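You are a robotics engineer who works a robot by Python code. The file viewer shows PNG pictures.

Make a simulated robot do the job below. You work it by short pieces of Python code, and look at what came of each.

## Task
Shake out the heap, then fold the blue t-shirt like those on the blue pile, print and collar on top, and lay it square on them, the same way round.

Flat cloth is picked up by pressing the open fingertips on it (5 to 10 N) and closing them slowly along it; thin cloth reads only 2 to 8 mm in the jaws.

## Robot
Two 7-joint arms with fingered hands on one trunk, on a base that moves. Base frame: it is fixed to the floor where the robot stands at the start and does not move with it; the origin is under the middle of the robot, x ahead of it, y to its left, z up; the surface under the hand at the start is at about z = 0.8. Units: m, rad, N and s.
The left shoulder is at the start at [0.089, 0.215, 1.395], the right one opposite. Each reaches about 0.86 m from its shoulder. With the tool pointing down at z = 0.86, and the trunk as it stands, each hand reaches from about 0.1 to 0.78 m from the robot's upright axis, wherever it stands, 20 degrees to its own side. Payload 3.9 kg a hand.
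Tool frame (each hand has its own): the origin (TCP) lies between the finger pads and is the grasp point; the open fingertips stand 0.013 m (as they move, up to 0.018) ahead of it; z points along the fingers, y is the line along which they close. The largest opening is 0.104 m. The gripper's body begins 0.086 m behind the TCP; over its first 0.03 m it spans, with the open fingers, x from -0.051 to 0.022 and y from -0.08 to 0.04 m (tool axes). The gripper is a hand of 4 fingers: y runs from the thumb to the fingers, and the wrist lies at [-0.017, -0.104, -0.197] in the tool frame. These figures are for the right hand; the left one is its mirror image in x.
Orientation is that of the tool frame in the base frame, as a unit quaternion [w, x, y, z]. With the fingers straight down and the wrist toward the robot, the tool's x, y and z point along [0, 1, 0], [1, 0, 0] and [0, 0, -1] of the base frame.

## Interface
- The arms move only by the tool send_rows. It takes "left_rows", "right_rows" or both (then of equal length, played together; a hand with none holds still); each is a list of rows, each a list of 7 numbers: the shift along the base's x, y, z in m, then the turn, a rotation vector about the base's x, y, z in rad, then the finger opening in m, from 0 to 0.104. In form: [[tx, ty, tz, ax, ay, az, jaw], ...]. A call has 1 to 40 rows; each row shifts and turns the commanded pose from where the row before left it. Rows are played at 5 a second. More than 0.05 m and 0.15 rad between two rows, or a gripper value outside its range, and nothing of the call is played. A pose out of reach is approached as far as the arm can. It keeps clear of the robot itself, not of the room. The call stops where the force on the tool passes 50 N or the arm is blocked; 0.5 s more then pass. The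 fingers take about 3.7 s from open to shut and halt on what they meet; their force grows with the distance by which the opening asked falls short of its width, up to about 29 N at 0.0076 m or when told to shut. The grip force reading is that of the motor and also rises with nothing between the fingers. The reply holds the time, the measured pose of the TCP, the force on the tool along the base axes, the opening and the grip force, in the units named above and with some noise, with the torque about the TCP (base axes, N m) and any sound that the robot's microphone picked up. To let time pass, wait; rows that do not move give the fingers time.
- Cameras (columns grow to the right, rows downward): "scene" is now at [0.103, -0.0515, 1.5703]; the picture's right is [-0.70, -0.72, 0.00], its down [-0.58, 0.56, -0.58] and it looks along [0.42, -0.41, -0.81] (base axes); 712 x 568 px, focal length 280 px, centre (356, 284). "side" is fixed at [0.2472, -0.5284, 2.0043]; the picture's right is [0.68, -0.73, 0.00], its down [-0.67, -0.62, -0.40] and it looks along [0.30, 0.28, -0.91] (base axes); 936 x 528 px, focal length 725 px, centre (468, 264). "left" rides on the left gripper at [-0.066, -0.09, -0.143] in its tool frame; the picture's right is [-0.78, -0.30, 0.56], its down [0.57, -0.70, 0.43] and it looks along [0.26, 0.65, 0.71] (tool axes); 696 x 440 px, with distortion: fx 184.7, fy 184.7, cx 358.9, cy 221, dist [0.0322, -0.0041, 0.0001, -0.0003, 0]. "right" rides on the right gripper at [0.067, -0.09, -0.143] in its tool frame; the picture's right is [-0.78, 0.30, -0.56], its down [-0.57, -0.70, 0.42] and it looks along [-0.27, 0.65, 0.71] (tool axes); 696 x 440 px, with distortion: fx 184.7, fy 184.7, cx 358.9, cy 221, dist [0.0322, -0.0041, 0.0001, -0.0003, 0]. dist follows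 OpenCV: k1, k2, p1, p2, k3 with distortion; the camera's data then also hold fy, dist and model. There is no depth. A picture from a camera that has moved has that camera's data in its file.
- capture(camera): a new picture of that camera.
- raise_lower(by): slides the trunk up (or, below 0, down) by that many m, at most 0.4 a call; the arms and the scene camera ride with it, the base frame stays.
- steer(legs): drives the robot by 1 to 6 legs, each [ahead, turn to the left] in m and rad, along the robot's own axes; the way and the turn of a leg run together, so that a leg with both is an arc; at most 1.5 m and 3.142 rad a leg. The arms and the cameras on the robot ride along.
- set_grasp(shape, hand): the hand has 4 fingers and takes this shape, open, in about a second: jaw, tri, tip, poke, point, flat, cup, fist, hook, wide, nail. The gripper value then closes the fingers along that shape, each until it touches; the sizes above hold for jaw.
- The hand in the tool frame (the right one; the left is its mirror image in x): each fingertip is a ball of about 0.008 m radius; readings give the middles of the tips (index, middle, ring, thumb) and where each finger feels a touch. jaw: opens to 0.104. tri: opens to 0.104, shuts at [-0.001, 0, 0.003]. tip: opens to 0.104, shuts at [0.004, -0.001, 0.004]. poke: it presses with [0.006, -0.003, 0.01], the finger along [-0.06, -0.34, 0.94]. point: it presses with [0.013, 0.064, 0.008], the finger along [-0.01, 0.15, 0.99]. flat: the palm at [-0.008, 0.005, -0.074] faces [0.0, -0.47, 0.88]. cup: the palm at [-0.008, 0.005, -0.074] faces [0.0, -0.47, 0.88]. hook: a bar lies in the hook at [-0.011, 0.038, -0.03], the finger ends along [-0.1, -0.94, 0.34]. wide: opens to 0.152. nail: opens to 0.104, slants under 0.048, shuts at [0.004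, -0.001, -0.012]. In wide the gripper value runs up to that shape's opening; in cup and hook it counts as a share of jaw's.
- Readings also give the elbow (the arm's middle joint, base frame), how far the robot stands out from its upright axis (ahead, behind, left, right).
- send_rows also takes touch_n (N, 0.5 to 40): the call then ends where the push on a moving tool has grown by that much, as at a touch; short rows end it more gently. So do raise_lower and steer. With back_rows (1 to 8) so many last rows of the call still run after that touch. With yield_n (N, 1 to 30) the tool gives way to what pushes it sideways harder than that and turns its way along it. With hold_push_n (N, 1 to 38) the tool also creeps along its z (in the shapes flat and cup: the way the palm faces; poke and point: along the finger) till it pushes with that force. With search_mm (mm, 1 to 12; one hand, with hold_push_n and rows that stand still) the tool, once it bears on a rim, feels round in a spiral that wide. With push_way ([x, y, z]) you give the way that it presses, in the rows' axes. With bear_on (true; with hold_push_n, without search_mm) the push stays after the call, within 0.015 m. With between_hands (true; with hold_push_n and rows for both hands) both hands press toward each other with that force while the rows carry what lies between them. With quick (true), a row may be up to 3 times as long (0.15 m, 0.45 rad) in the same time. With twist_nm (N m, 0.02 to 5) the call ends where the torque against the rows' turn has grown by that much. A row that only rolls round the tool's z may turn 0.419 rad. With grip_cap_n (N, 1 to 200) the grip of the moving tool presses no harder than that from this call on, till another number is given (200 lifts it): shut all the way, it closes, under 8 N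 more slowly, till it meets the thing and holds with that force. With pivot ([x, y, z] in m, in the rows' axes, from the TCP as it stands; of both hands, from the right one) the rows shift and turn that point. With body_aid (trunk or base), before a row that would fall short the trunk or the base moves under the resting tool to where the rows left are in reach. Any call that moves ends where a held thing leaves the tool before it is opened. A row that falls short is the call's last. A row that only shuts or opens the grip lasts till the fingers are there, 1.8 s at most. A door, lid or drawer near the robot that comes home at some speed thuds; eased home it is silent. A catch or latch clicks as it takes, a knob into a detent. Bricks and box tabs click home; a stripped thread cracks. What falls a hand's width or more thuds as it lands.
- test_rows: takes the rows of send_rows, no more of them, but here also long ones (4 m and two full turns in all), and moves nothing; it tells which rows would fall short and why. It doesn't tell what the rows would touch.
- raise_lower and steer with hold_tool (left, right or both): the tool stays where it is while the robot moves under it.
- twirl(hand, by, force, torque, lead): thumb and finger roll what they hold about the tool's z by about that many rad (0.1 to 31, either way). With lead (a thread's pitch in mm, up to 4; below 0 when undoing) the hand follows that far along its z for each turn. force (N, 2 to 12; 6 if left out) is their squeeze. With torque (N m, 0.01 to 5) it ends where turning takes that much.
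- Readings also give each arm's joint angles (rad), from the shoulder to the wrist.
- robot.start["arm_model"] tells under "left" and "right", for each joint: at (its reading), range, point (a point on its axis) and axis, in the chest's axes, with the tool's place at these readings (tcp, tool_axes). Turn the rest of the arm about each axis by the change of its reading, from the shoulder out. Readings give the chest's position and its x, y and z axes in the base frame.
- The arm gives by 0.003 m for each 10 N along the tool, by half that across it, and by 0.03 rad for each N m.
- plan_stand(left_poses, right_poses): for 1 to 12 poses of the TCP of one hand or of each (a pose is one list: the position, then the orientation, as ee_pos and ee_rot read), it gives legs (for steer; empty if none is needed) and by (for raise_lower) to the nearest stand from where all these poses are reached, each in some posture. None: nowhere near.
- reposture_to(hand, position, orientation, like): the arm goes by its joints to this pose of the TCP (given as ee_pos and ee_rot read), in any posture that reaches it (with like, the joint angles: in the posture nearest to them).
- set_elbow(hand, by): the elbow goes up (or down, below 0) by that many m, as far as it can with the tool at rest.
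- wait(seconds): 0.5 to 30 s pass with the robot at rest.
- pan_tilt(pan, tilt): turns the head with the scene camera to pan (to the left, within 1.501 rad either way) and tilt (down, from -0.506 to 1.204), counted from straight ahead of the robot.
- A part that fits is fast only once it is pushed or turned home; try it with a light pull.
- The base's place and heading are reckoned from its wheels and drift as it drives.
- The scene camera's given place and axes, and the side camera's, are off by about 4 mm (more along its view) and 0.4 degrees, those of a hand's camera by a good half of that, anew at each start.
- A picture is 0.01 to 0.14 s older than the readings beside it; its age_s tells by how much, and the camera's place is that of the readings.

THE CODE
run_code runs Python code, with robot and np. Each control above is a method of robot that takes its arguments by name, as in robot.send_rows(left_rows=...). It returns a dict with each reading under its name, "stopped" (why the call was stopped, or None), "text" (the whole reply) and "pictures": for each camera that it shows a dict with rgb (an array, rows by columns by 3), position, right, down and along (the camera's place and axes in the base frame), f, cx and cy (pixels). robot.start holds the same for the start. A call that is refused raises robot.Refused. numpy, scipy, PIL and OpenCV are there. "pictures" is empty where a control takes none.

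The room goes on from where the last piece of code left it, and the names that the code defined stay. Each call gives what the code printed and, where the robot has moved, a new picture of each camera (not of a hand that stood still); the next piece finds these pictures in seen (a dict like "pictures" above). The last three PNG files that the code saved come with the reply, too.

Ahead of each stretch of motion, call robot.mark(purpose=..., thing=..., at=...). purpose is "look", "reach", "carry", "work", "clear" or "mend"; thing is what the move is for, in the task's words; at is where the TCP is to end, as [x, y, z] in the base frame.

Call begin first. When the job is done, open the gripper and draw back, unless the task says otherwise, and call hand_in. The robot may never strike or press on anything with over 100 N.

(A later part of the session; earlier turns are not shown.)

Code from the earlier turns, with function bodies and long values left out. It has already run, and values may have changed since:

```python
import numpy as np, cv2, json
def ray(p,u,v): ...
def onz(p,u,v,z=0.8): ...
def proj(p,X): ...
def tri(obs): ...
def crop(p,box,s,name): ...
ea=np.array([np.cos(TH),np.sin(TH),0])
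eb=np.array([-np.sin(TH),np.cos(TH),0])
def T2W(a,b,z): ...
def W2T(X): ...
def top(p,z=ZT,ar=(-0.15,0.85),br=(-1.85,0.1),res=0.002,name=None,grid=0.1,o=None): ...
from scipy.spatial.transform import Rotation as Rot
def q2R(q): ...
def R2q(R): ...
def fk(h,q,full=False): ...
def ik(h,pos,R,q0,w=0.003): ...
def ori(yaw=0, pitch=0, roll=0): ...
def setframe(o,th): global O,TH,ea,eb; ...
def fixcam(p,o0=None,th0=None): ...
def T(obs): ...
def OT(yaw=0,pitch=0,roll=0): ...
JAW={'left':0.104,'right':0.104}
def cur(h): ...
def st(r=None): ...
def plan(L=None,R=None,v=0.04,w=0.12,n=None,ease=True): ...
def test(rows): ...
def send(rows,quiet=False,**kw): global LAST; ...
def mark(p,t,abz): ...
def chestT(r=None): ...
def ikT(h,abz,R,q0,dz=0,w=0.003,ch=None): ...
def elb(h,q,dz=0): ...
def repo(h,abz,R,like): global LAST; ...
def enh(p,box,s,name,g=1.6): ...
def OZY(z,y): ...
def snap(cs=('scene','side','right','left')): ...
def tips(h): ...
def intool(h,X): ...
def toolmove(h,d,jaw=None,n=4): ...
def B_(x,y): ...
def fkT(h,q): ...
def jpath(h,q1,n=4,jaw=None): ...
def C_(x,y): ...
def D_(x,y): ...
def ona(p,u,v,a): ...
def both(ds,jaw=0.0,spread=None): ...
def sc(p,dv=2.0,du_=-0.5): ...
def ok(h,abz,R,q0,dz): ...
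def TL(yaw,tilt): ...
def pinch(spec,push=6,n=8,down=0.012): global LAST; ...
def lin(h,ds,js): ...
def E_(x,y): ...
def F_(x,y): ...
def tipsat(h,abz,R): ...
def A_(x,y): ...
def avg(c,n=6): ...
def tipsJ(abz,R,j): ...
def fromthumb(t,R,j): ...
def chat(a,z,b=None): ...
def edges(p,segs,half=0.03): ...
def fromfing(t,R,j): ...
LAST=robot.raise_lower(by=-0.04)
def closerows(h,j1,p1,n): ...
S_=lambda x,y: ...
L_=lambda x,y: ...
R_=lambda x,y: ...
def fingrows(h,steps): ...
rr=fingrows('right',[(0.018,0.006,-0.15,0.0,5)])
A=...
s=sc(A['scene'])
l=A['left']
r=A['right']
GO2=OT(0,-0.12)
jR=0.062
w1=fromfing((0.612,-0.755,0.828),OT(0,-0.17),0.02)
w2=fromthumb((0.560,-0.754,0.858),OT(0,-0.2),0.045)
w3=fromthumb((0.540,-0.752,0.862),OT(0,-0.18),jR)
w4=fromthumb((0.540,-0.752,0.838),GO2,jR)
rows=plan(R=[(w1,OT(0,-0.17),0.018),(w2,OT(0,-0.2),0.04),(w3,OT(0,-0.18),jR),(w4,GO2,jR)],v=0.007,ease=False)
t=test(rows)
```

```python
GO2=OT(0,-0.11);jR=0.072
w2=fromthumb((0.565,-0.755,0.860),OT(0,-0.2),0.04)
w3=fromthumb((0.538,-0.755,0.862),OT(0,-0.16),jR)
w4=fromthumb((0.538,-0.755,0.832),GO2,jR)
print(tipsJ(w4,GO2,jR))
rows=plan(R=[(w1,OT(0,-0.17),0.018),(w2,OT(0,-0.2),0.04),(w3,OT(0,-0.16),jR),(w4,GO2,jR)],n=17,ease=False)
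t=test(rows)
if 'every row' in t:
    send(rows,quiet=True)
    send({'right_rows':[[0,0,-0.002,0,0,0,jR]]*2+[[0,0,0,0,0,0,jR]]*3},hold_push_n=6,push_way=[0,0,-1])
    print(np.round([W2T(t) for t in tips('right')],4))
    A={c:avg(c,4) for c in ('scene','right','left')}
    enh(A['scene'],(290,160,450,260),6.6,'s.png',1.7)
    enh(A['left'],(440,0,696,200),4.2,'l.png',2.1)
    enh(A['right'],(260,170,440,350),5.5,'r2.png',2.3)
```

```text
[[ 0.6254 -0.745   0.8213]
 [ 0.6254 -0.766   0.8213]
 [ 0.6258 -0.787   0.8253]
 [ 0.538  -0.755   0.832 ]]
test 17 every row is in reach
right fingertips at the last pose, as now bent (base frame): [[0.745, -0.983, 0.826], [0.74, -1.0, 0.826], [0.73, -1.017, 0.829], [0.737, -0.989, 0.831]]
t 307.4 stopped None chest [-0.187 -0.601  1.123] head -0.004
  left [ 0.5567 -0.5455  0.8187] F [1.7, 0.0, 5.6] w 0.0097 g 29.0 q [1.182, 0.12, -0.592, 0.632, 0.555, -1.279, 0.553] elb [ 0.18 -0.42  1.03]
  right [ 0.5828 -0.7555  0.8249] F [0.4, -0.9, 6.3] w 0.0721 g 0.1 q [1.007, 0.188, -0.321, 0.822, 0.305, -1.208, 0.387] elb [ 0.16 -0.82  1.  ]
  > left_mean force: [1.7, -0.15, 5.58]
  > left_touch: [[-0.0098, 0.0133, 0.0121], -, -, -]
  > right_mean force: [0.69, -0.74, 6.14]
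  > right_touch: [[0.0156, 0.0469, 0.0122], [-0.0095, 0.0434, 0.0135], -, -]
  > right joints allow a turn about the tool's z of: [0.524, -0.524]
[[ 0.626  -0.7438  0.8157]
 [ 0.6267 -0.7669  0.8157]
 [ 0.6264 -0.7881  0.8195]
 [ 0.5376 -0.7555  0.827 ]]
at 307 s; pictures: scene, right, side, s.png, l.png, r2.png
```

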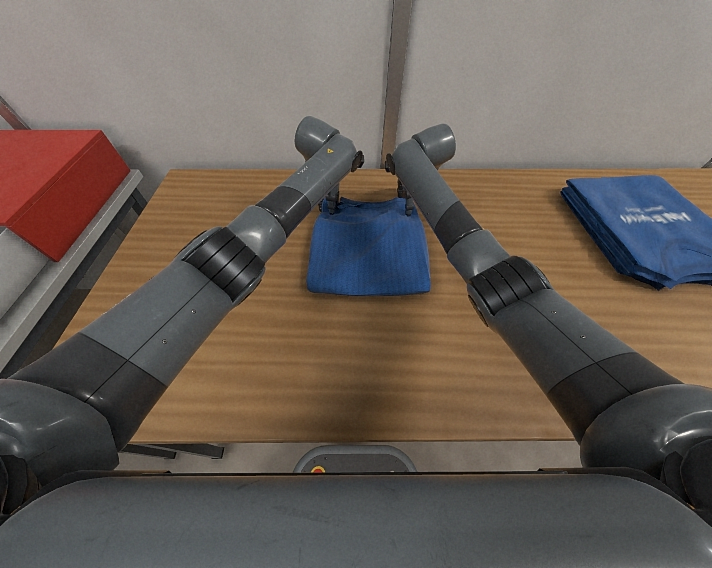

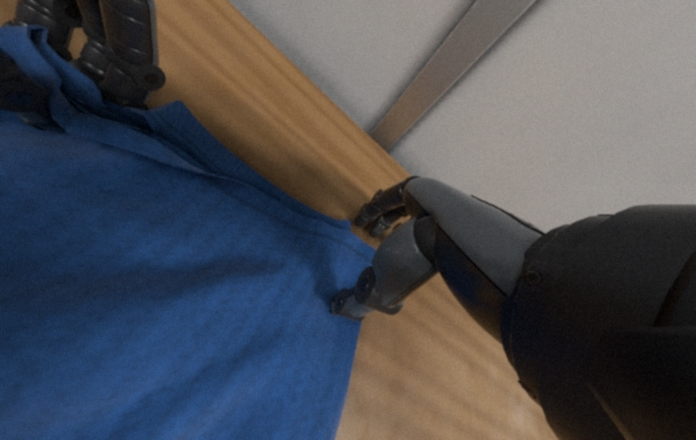

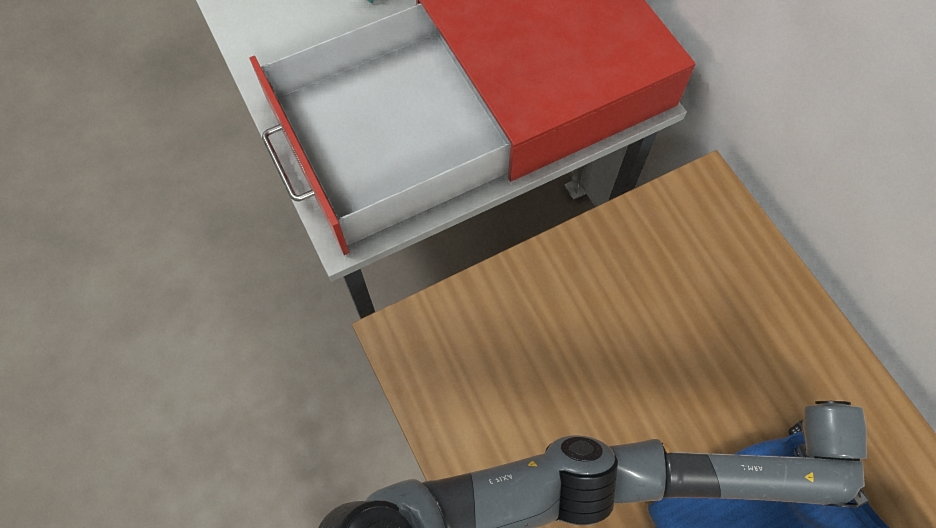

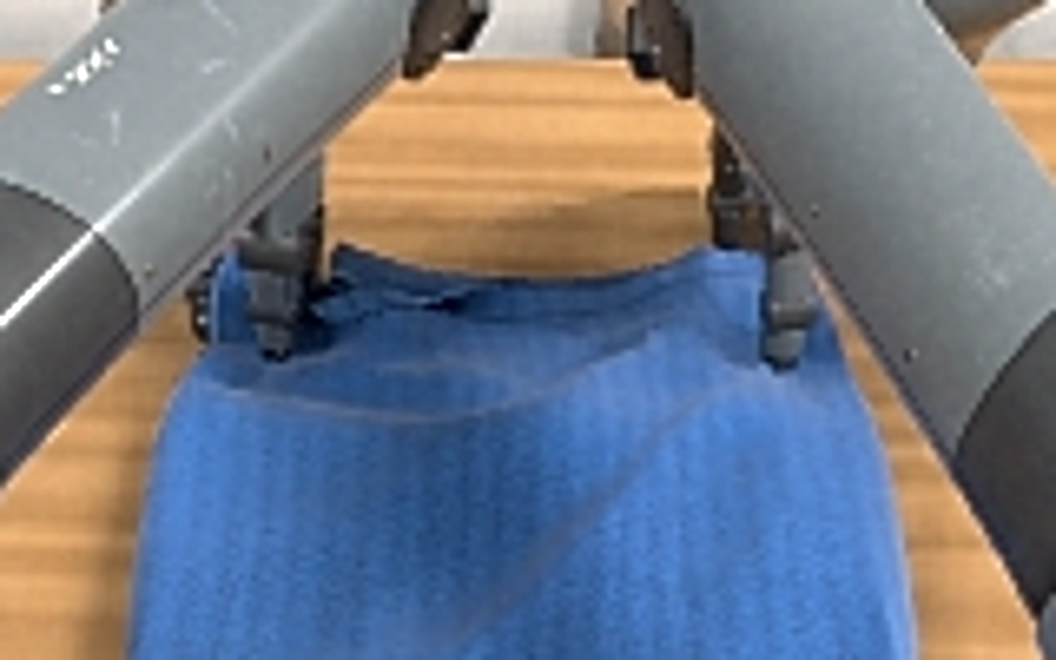

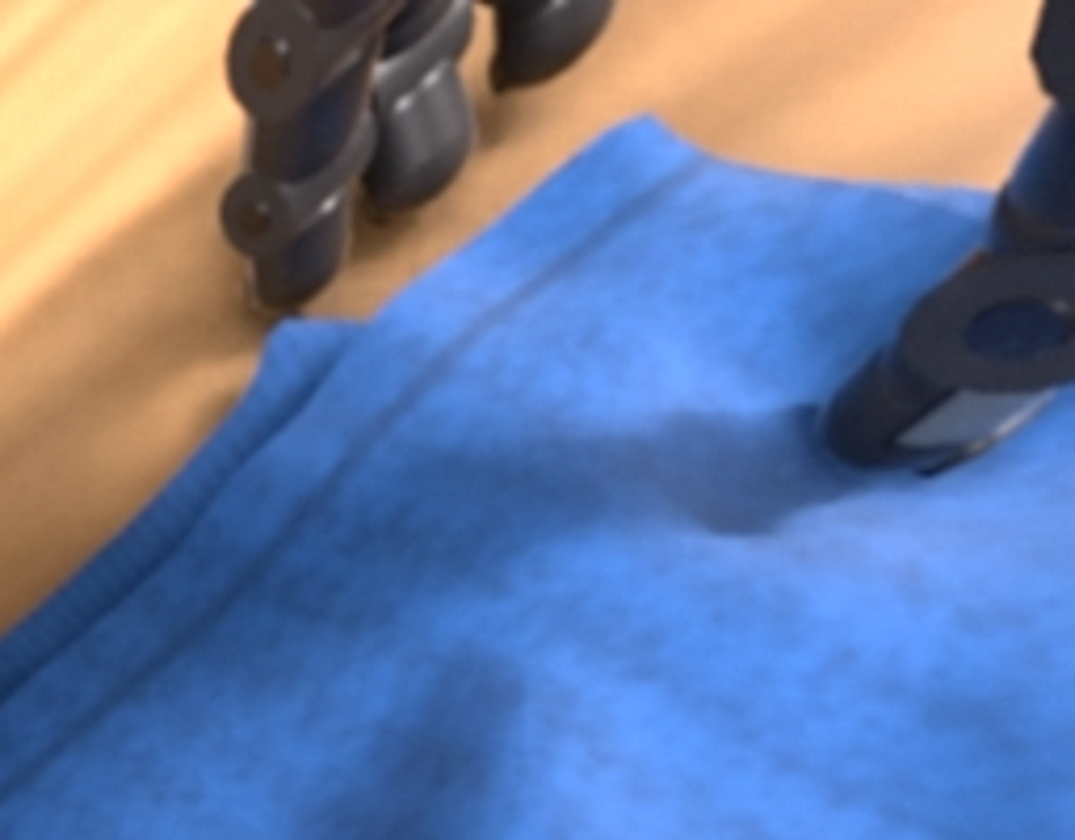

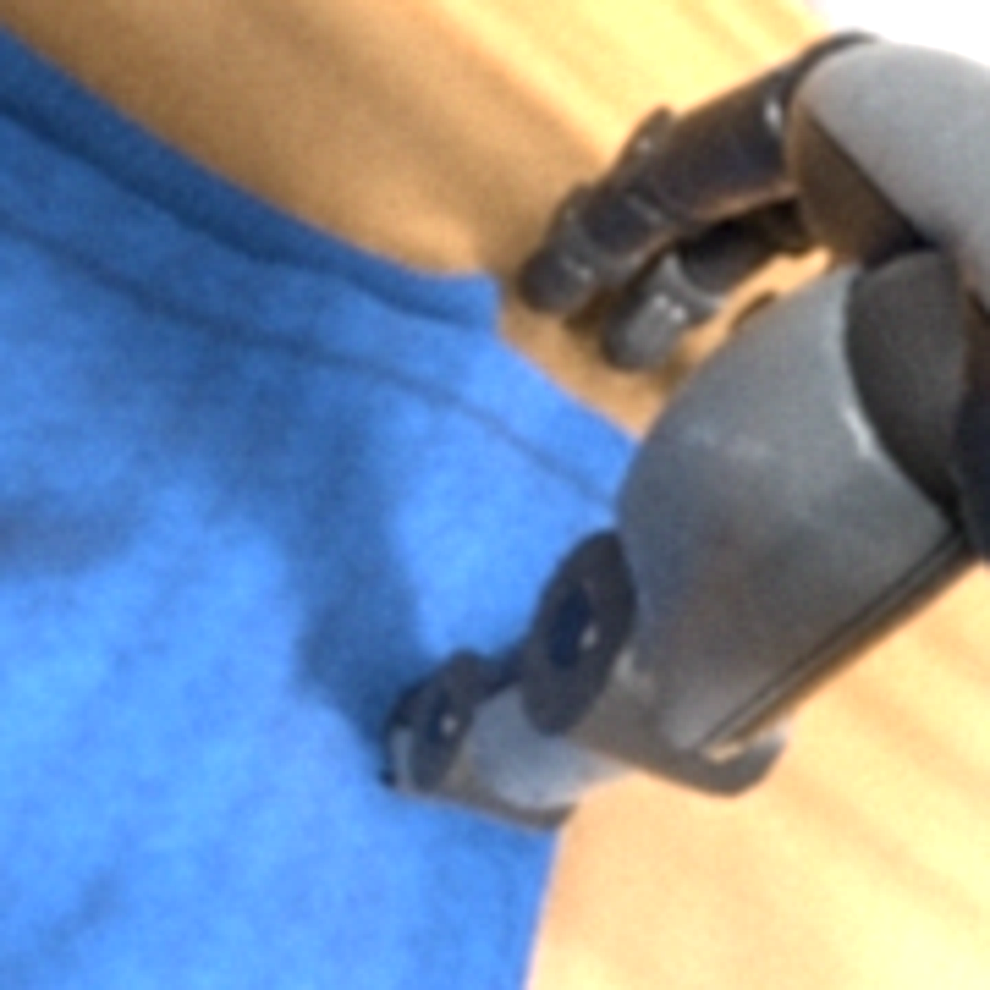

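```python
def tq(h):
    t=np.array(LAST[h+'_ft_torque']);return np.round([t@ea,t@eb,t[2]],3)
print(tq('right'),tq('left'),LAST['right_force'])
rr=fingrows('right',[(0,0,-0.075,jR,3)])+[[0,0,0,0,0,0,jR]]*2
send({'right_rows':rr},hold_push_n=7,push_way=[0,0,-1])
print(tq('right'),np.round([W2T(t) for t in tips('right')],4))
```

```text
[-0.039  0.114  0.   ] [-0.164 -0.045 -0.02 ] [0.4, -0.9, 6.3]
t 308.9 stopped None chest [-0.187 -0.601  1.123] head -0.004
  left [ 0.5566 -0.5454  0.8187] F [1.4, -0.2, 5.4] w 0.0097 g 28.9 q [1.182, 0.12, -0.59, 0.632, 0.555, -1.279, 0.553] elb [ 0.18 -0.42  1.03]
  right [ 0.5824 -0.7551  0.8244] F [0.1, -0.6, 6.4] w 0.0726 g 0.1 q [0.984, 0.19, -0.321, 0.857, 0.29, -1.201, 0.394] elb [ 0.15 -0.83  0.99]
  > left_mean force: [1.56, -0.25, 5.41]
  > left_touch: [[-0.0099, 0.0134, 0.0117], -, -, -]
  > right_mean force: [0.63, -0.43, 7.27]
  > right joints allow a turn about the tool's z of: [0.524, -0.698]
[0.003 0.455 0.04 ] [[ 0.6257 -0.7434  0.816 ]
 [ 0.6265 -0.7665  0.816 ]
 [ 0.6261 -0.7876  0.8198]
 [ 0.5371 -0.7552  0.8257]]
at 309 s; pictures: scene, side
```

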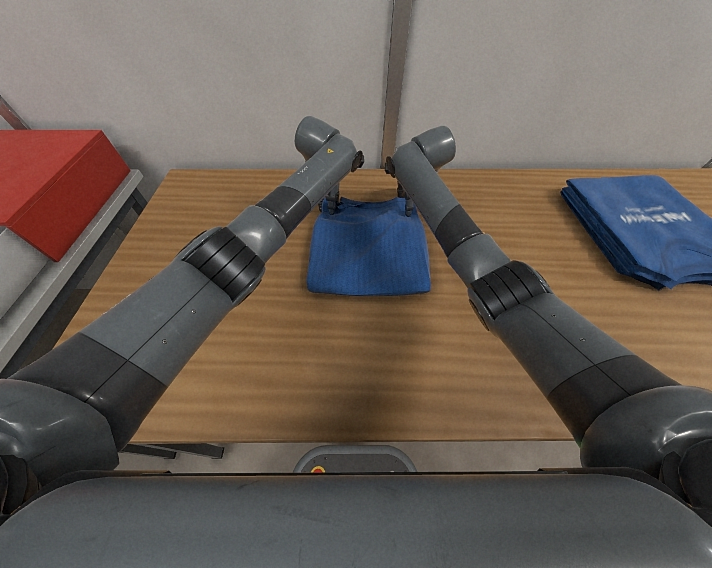

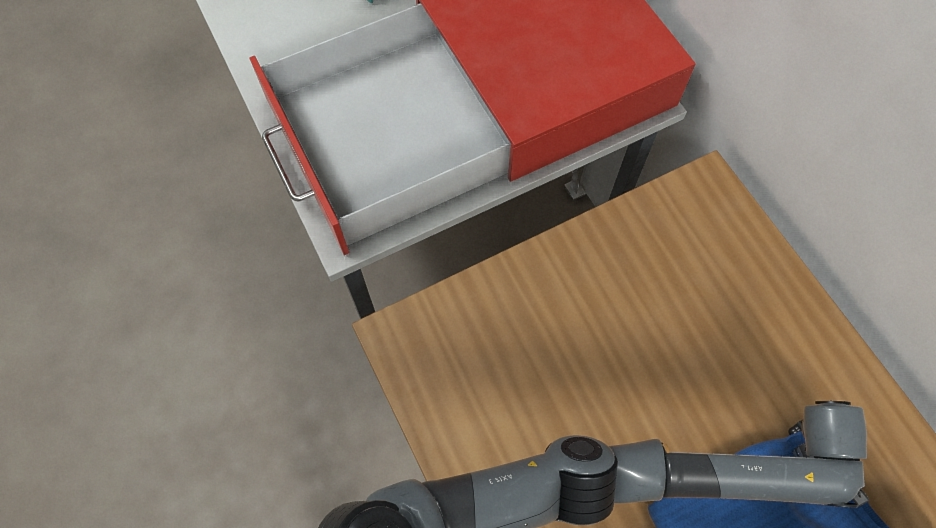

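```python
def closerows2(h,js,diff,pmax=0.3):
    p,R=cur(h);j0=JAW[h];p0=np.arcsin(R.apply([0,1,0])[2])
    th=p+R.apply([0,-(j0/2+0.008),0.003]);rows=[];X0=p;R0_=R
    for jk in js:
        pk=-min(pmax,np.arcsin(diff/(max(jk,0.01)+0.016)));Rk=Rot.from_rotvec(-(pk-p0)*eb)*R
        X=th-Rk.apply([0,-(max(jk,0.01)/2+0.008),0.003])
        rows.append([*(X-X0),*(Rk*R0_.inv()).as_rotvec(),float(jk)]);X0,R0_=X,Rk
    return rows
rr=closerows2('right',np.linspace(jR,0.03,11)[1:],0.0098)
t=test({'right_rows':rr})
if 'every row' in t:
    send({'right_rows':rr},hold_push_n=7,push_way=[0,0,-1])
    print(tq('right'),np.round([W2T(t) for t in tips('right')],4))
    A={c:avg(c,4) for c in ('scene','right','left')}
    enh(A['scene'],(290,160,450,260),6.6,'s.png',1.7)
    enh(A['left'],(440,0,696,200),4.2,'l.png',2.1)
    enh(A['right'],(260,170,440,350),5.5,'r2.png',2.3)
```

```text
test 10 every row is in reach
right fingertips at the last pose, as now bent (base frame): [[0.76, -0.983, 0.806], [0.753, -1.004, 0.805], [0.746, -1.025, 0.808], [0.674, -0.966, 0.825]]
t 311.4 stopped None chest [-0.188 -0.601  1.123] head -0.004
  left [ 0.5562 -0.5453  0.8187] F [1.9, -0.5, 4.9] w 0.0097 g 29.1 q [1.182, 0.12, -0.59, 0.632, 0.555, -1.279, 0.553] elb [ 0.18 -0.42  1.03]
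  right [ 0.5615 -0.7546  0.8223] F [-0.3, 0.3, 7.7] w 0.0278 g 0.1 q [1.004, 0.187, -0.304, 0.845, 0.335, -1.316, 0.368] elb [ 0.16 -0.82  1.  ]
  > left_touch: [[-0.0113, 0.0139, 0.012], -, -, -]
  > right_touch: [[0.0109, 0.0172, 0.0107], [-0.0099, 0.0178, 0.0103], -, -]
  > right joints allow a turn about the tool's z of: [0.524, -0.524]
[-0.     0.063  0.01 ] [[ 0.5778 -0.7461  0.8161]
 [ 0.5815 -0.7659  0.8155]
 [ 0.584  -0.7853  0.8174]
 [ 0.5399 -0.7542  0.8243]]
at 312 s; pictures: scene, right, side, s.png, l.png, r2.png
```

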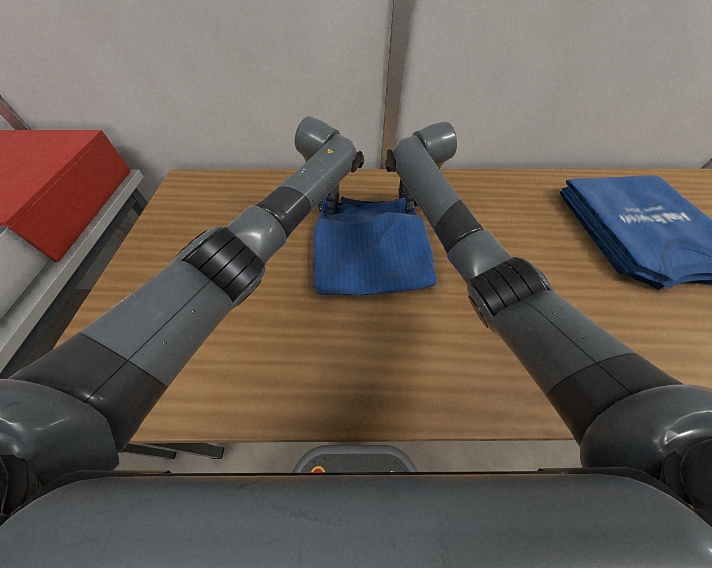

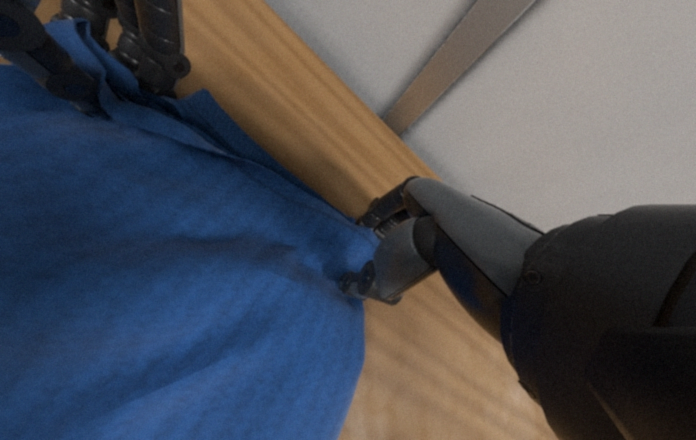

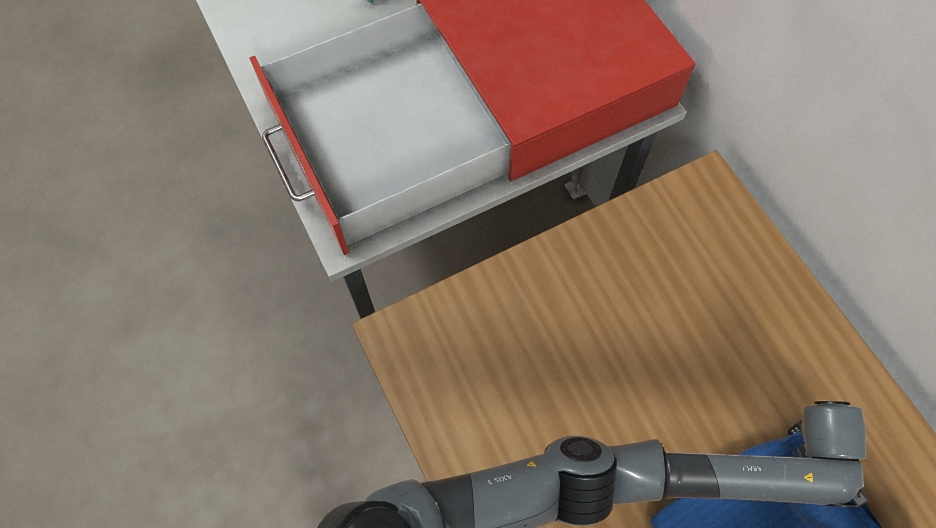

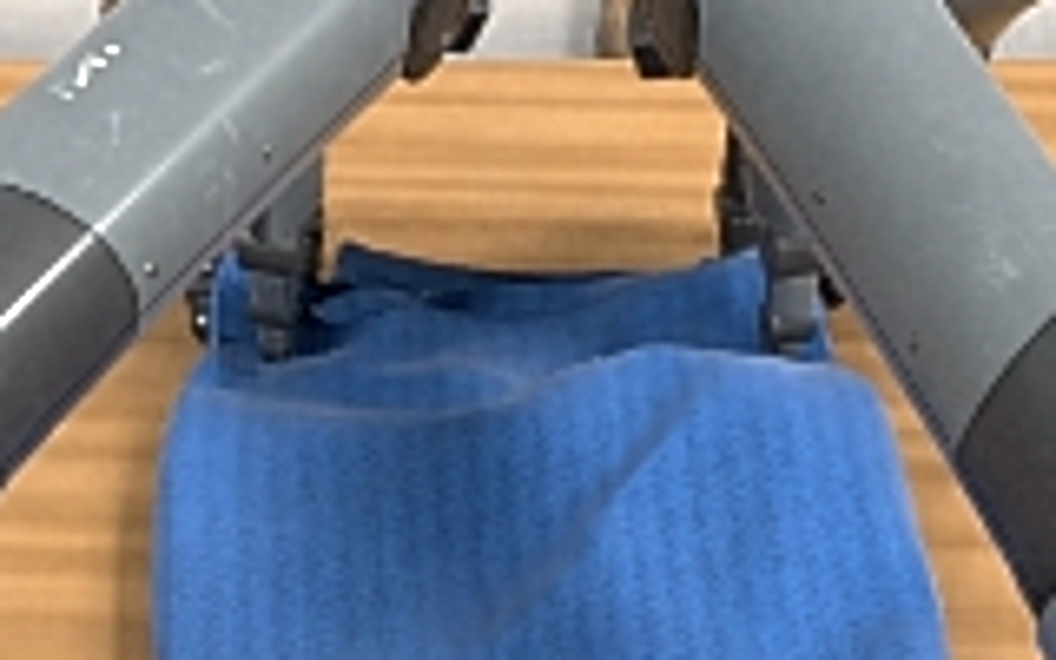

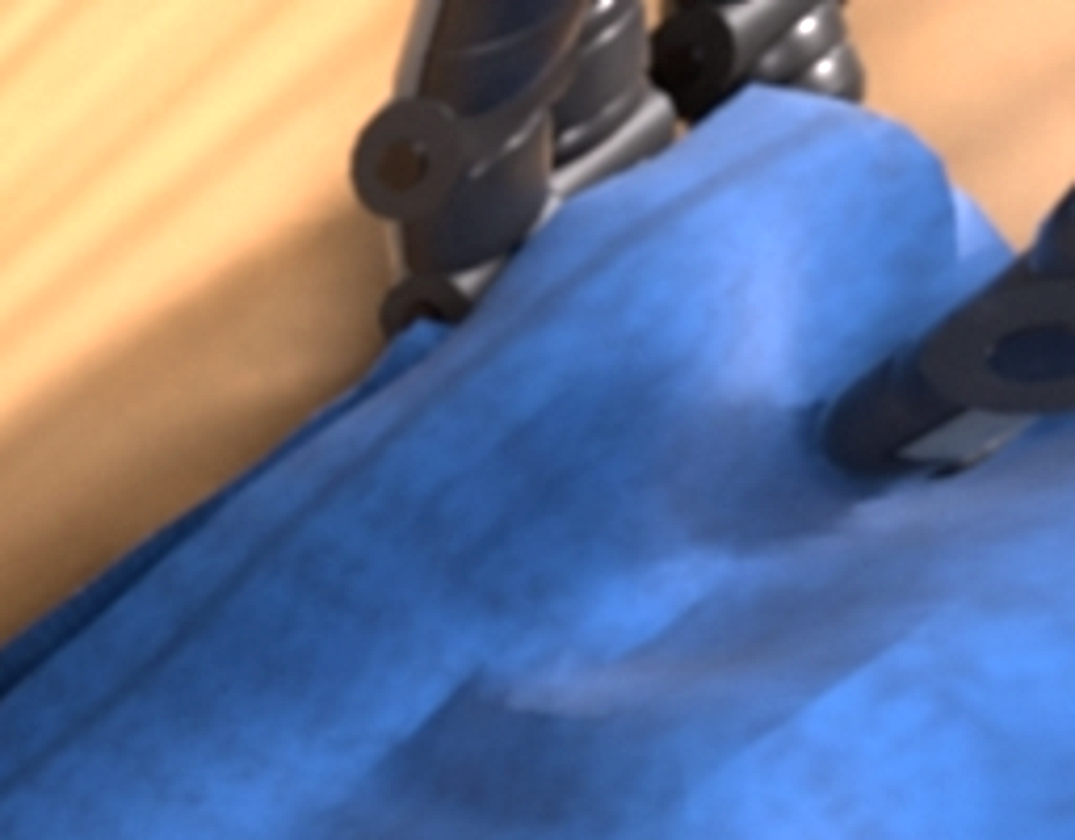

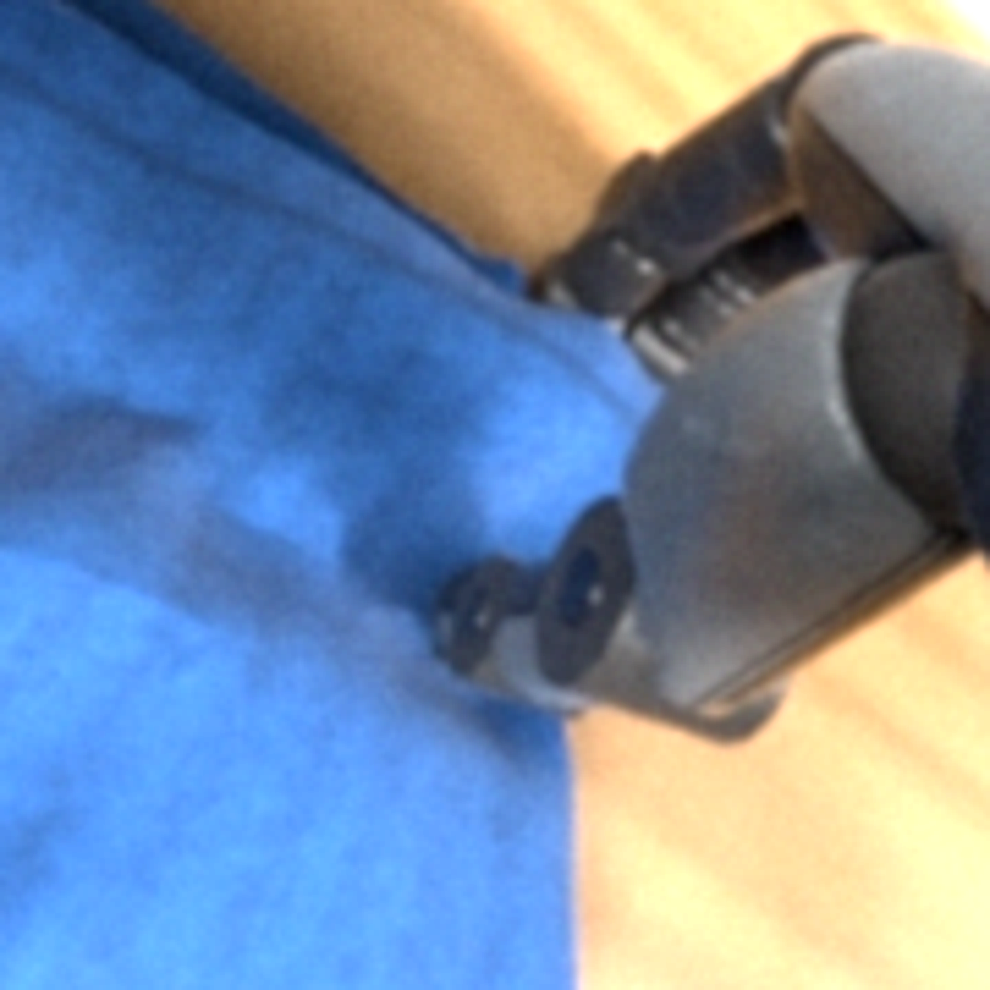

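```python
rr=closerows2('right',[0.024,0.018,0.012,0.006,0.0],0.0098)+[[0,0,0,0,0,0,0.0]]*2
send({'right_rows':rr},hold_push_n=7,push_way=[0,0,-1],quiet=True)
print(LAST['right_gripper_width'],LAST['right_fingertips'],W2T(cur('right')[0]))
mark('carry','folded blue t-shirt',(0.40,-0.755,1.20))
rows=plan(L=[((0.556,-0.545,0.845),OT(-0.03,-0.22),0.0),((0.548,-0.544,0.89),OT(-0.1,-0.05),0.0)],R=[((0.552,-0.755,0.848),OT(0.03,-0.22),0.0),((0.546,-0.756,0.892),OT(0.1,-0.05),0.0)],v=0.012,w=0.05)
t=test(rows)
if 'every row' in t and not LAST['stopped']:
    send(rows)
    A={c:avg(c,3) for c in ('scene','right','left')}
    enh(A['scene'],(270,140,470,320),5.3,'s.png',1.7)
    enh(A['left'],(300,0,696,340),2.8,'l.png',1.9)
    enh(A['right'],(0,0,420,340),2.7,'r.png',1.9)
```

```text
0.0065 [[0.0076, 0.0116, 0.0041], [-0.0101, 0.0097, 0.0021], [-0.0303, 0.0061, 0.0004], [0.0005, -0.0035, 0.0002]] [ 0.55266574 -0.75407271  0.8237    ]
test 8 every row is in reach
left fingertips at the last pose, as now bent (base frame): [[0.782, -0.788, 0.882], [0.789, -0.771, 0.881], [0.793, -0.751, 0.884], [0.767, -0.773, 0.885]]
right fingertips at the last pose, as now bent (base frame): [[0.714, -0.972, 0.882], [0.707, -0.99, 0.883], [0.699, -1.007, 0.885], [0.696, -0.976, 0.887]]
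t 317.3 stopped None chest [-0.186 -0.601  1.123] head -0.004
  left [ 0.5487 -0.5437  0.886 ] F [-0.3, 0.4, -0.6] w 0.0084 g 28.8 q [0.979, 0.26, -0.543, 1.185, 0.412, -1.379, 0.585] elb [ 0.16 -0.37  0.99]
  right [ 0.5444 -0.7569  0.8866] F [1.0, -0.3, -0.6] w 0.0043 g 28.9 q [0.864, 0.257, -0.279, 1.26, 0.325, -1.433, 0.332] elb [ 0.14 -0.85  0.97]
  > left joints allow a turn about the tool's z of: [1.047, -0.873]
  > right joints allow a turn about the tool's z of: [0.698, -1.047]
at 317 s; pictures: scene, right, left, side, s.png, l.png, r.png
```

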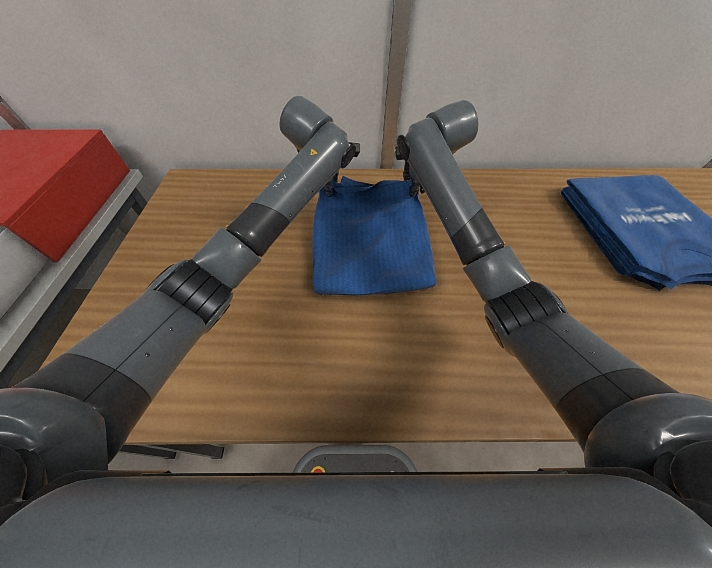

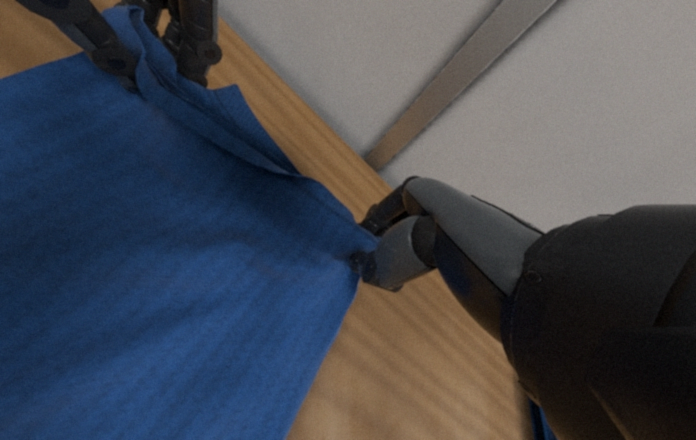

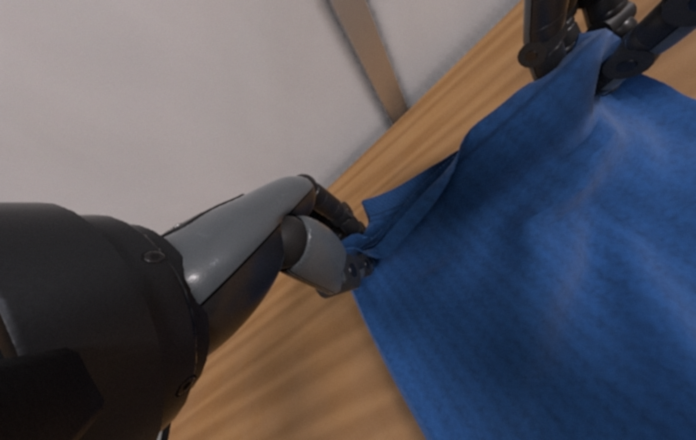

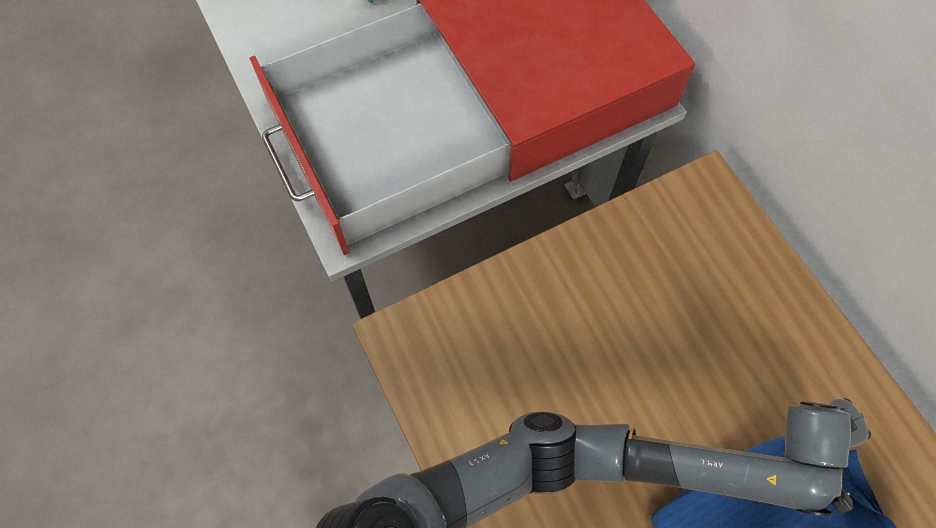

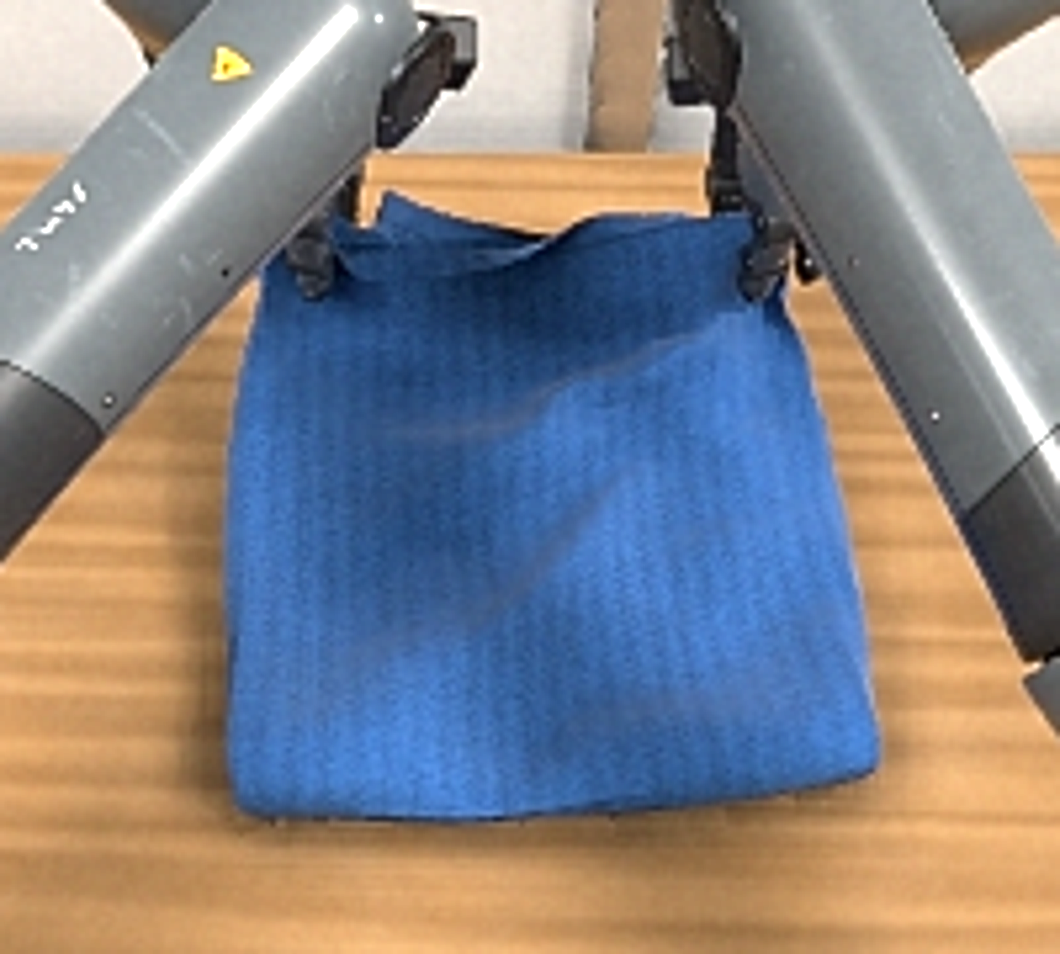

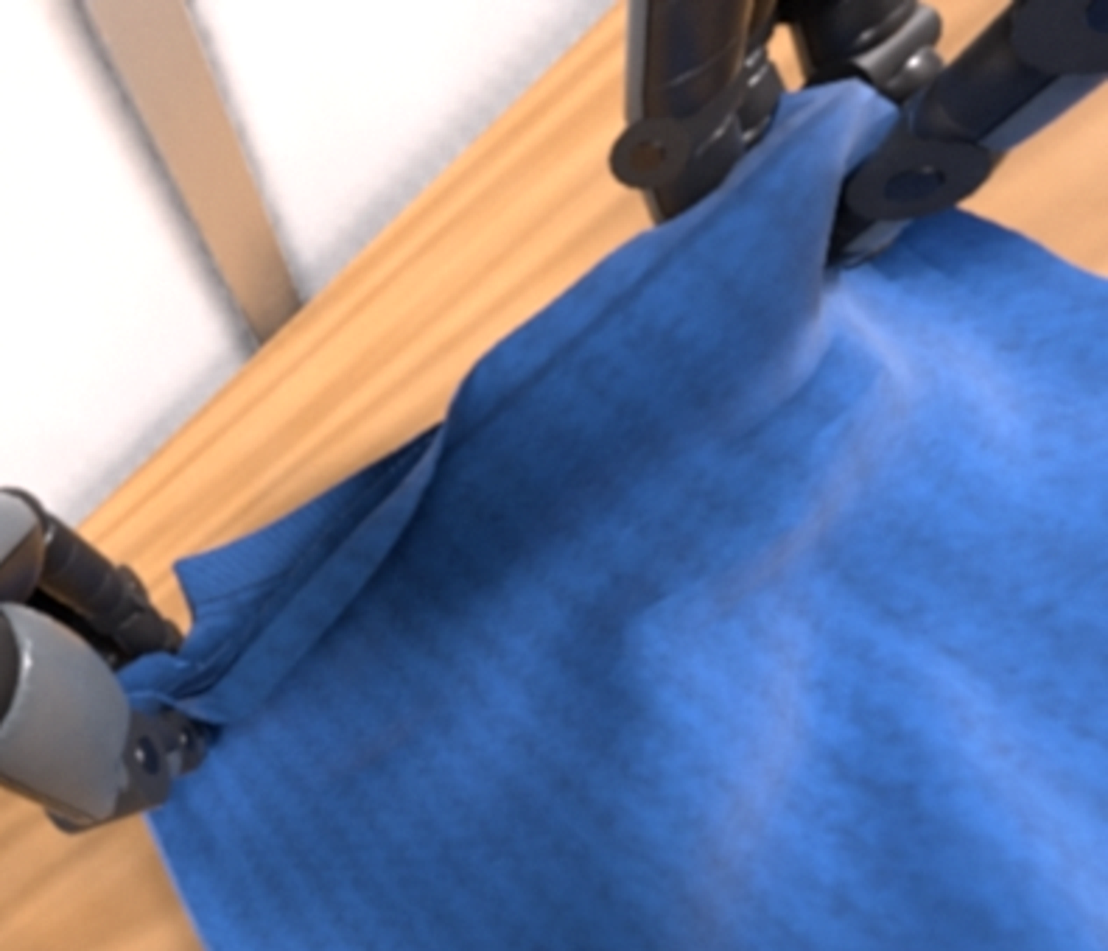

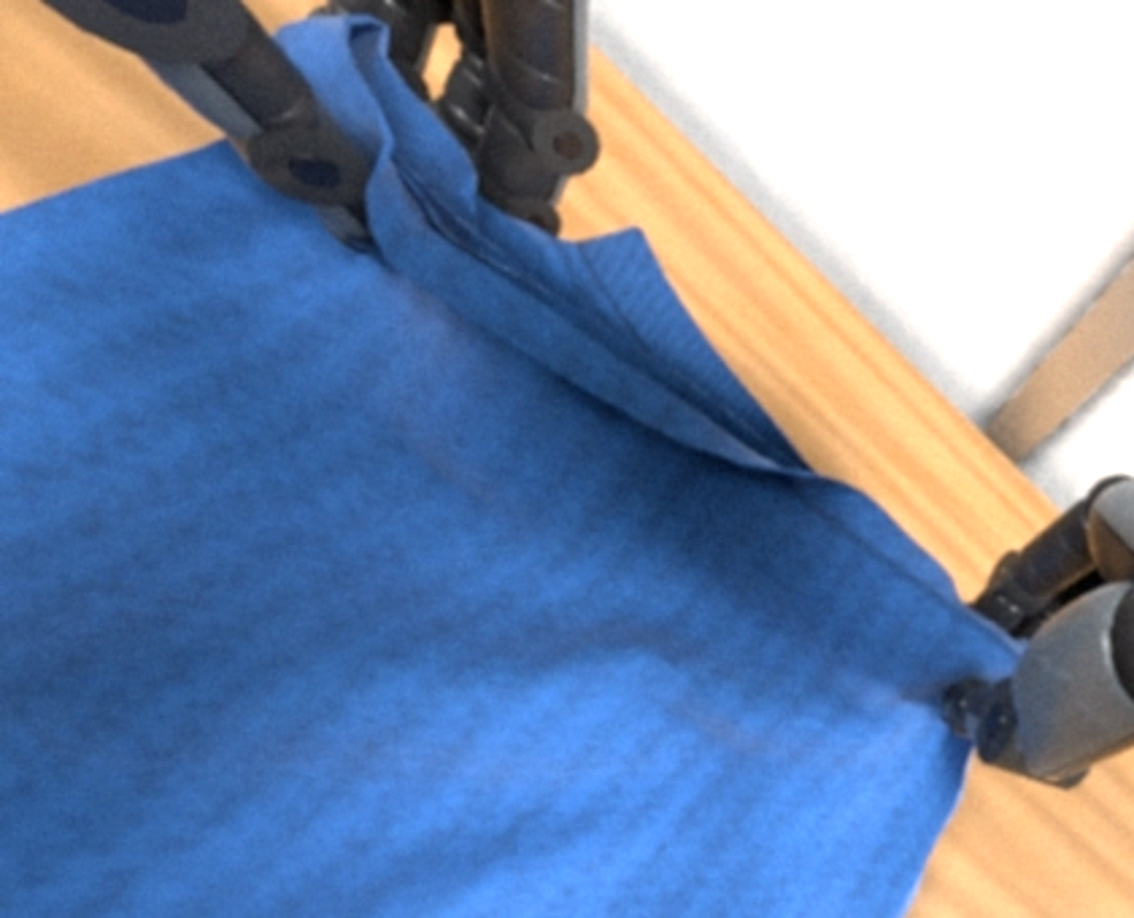

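```python
rows=plan(L=[((0.50,-0.544,0.945),OT(-0.2,0.55),0.0)],R=[((0.498,-0.756,0.945),OT(0.2,0.55),0.0)],v=0.015,w=0.09)
t=test(rows)
o=ikT('right',(0.498,-0.756,0.945),OT(0.2,0.55),LAST['right_joint angles']);print(elb('right',o[0]))
if 'every row' in t and elb('right',o[0])[2]>0.87:
    send(rows)
    A={c:avg(c,3) for c in ('scene','right','left')}
    enh(A['scene'],(270,130,470,310),5.3,'s.png',1.7)
    enh(A['left'],(300,0,696,340),2.8,'l.png',1.9)
    enh(A['right'],(0,0,420,340),2.7,'r.png',1.9)
```

```text
test 9 every row is in reach
left fingertips at the last pose, as now bent (base frame): [[0.735, -0.774, 0.948], [0.744, -0.757, 0.948], [0.748, -0.737, 0.948], [0.722, -0.758, 0.94]]
right fingertips at the last pose, as now bent (base frame): [[0.669, -0.955, 0.947], [0.664, -0.973, 0.947], [0.658, -0.992, 0.947], [0.653, -0.961, 0.943]]
[ 0.03 -0.89  0.88]
t 319.7 stopped None chest [-0.186 -0.601  1.123] head -0.004
  left [ 0.4996 -0.5433  0.9453] F [-0.4, 0.5, -0.7] w 0.0078 g 29.7 q [0.541, 0.41, -0.571, 1.824, -0.052, -1.014, 0.735] elb [ 0.07 -0.3   0.91]
  right [ 0.4978 -0.7563  0.9451] F [1.1, -0.2, -1.0] w 0.0043 g 29.1 q [0.391, 0.283, -0.253, 1.894, 0.11, -0.997, 0.311] elb [ 0.03 -0.89  0.88]
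  > left joints allow a turn about the tool's z of: [4.014, -1.571]
  > right joints allow a turn about the tool's z of: [0.873, -3.84]
at 322 s; pictures: scene, right, left, side, s.png, l.png, r.png
```

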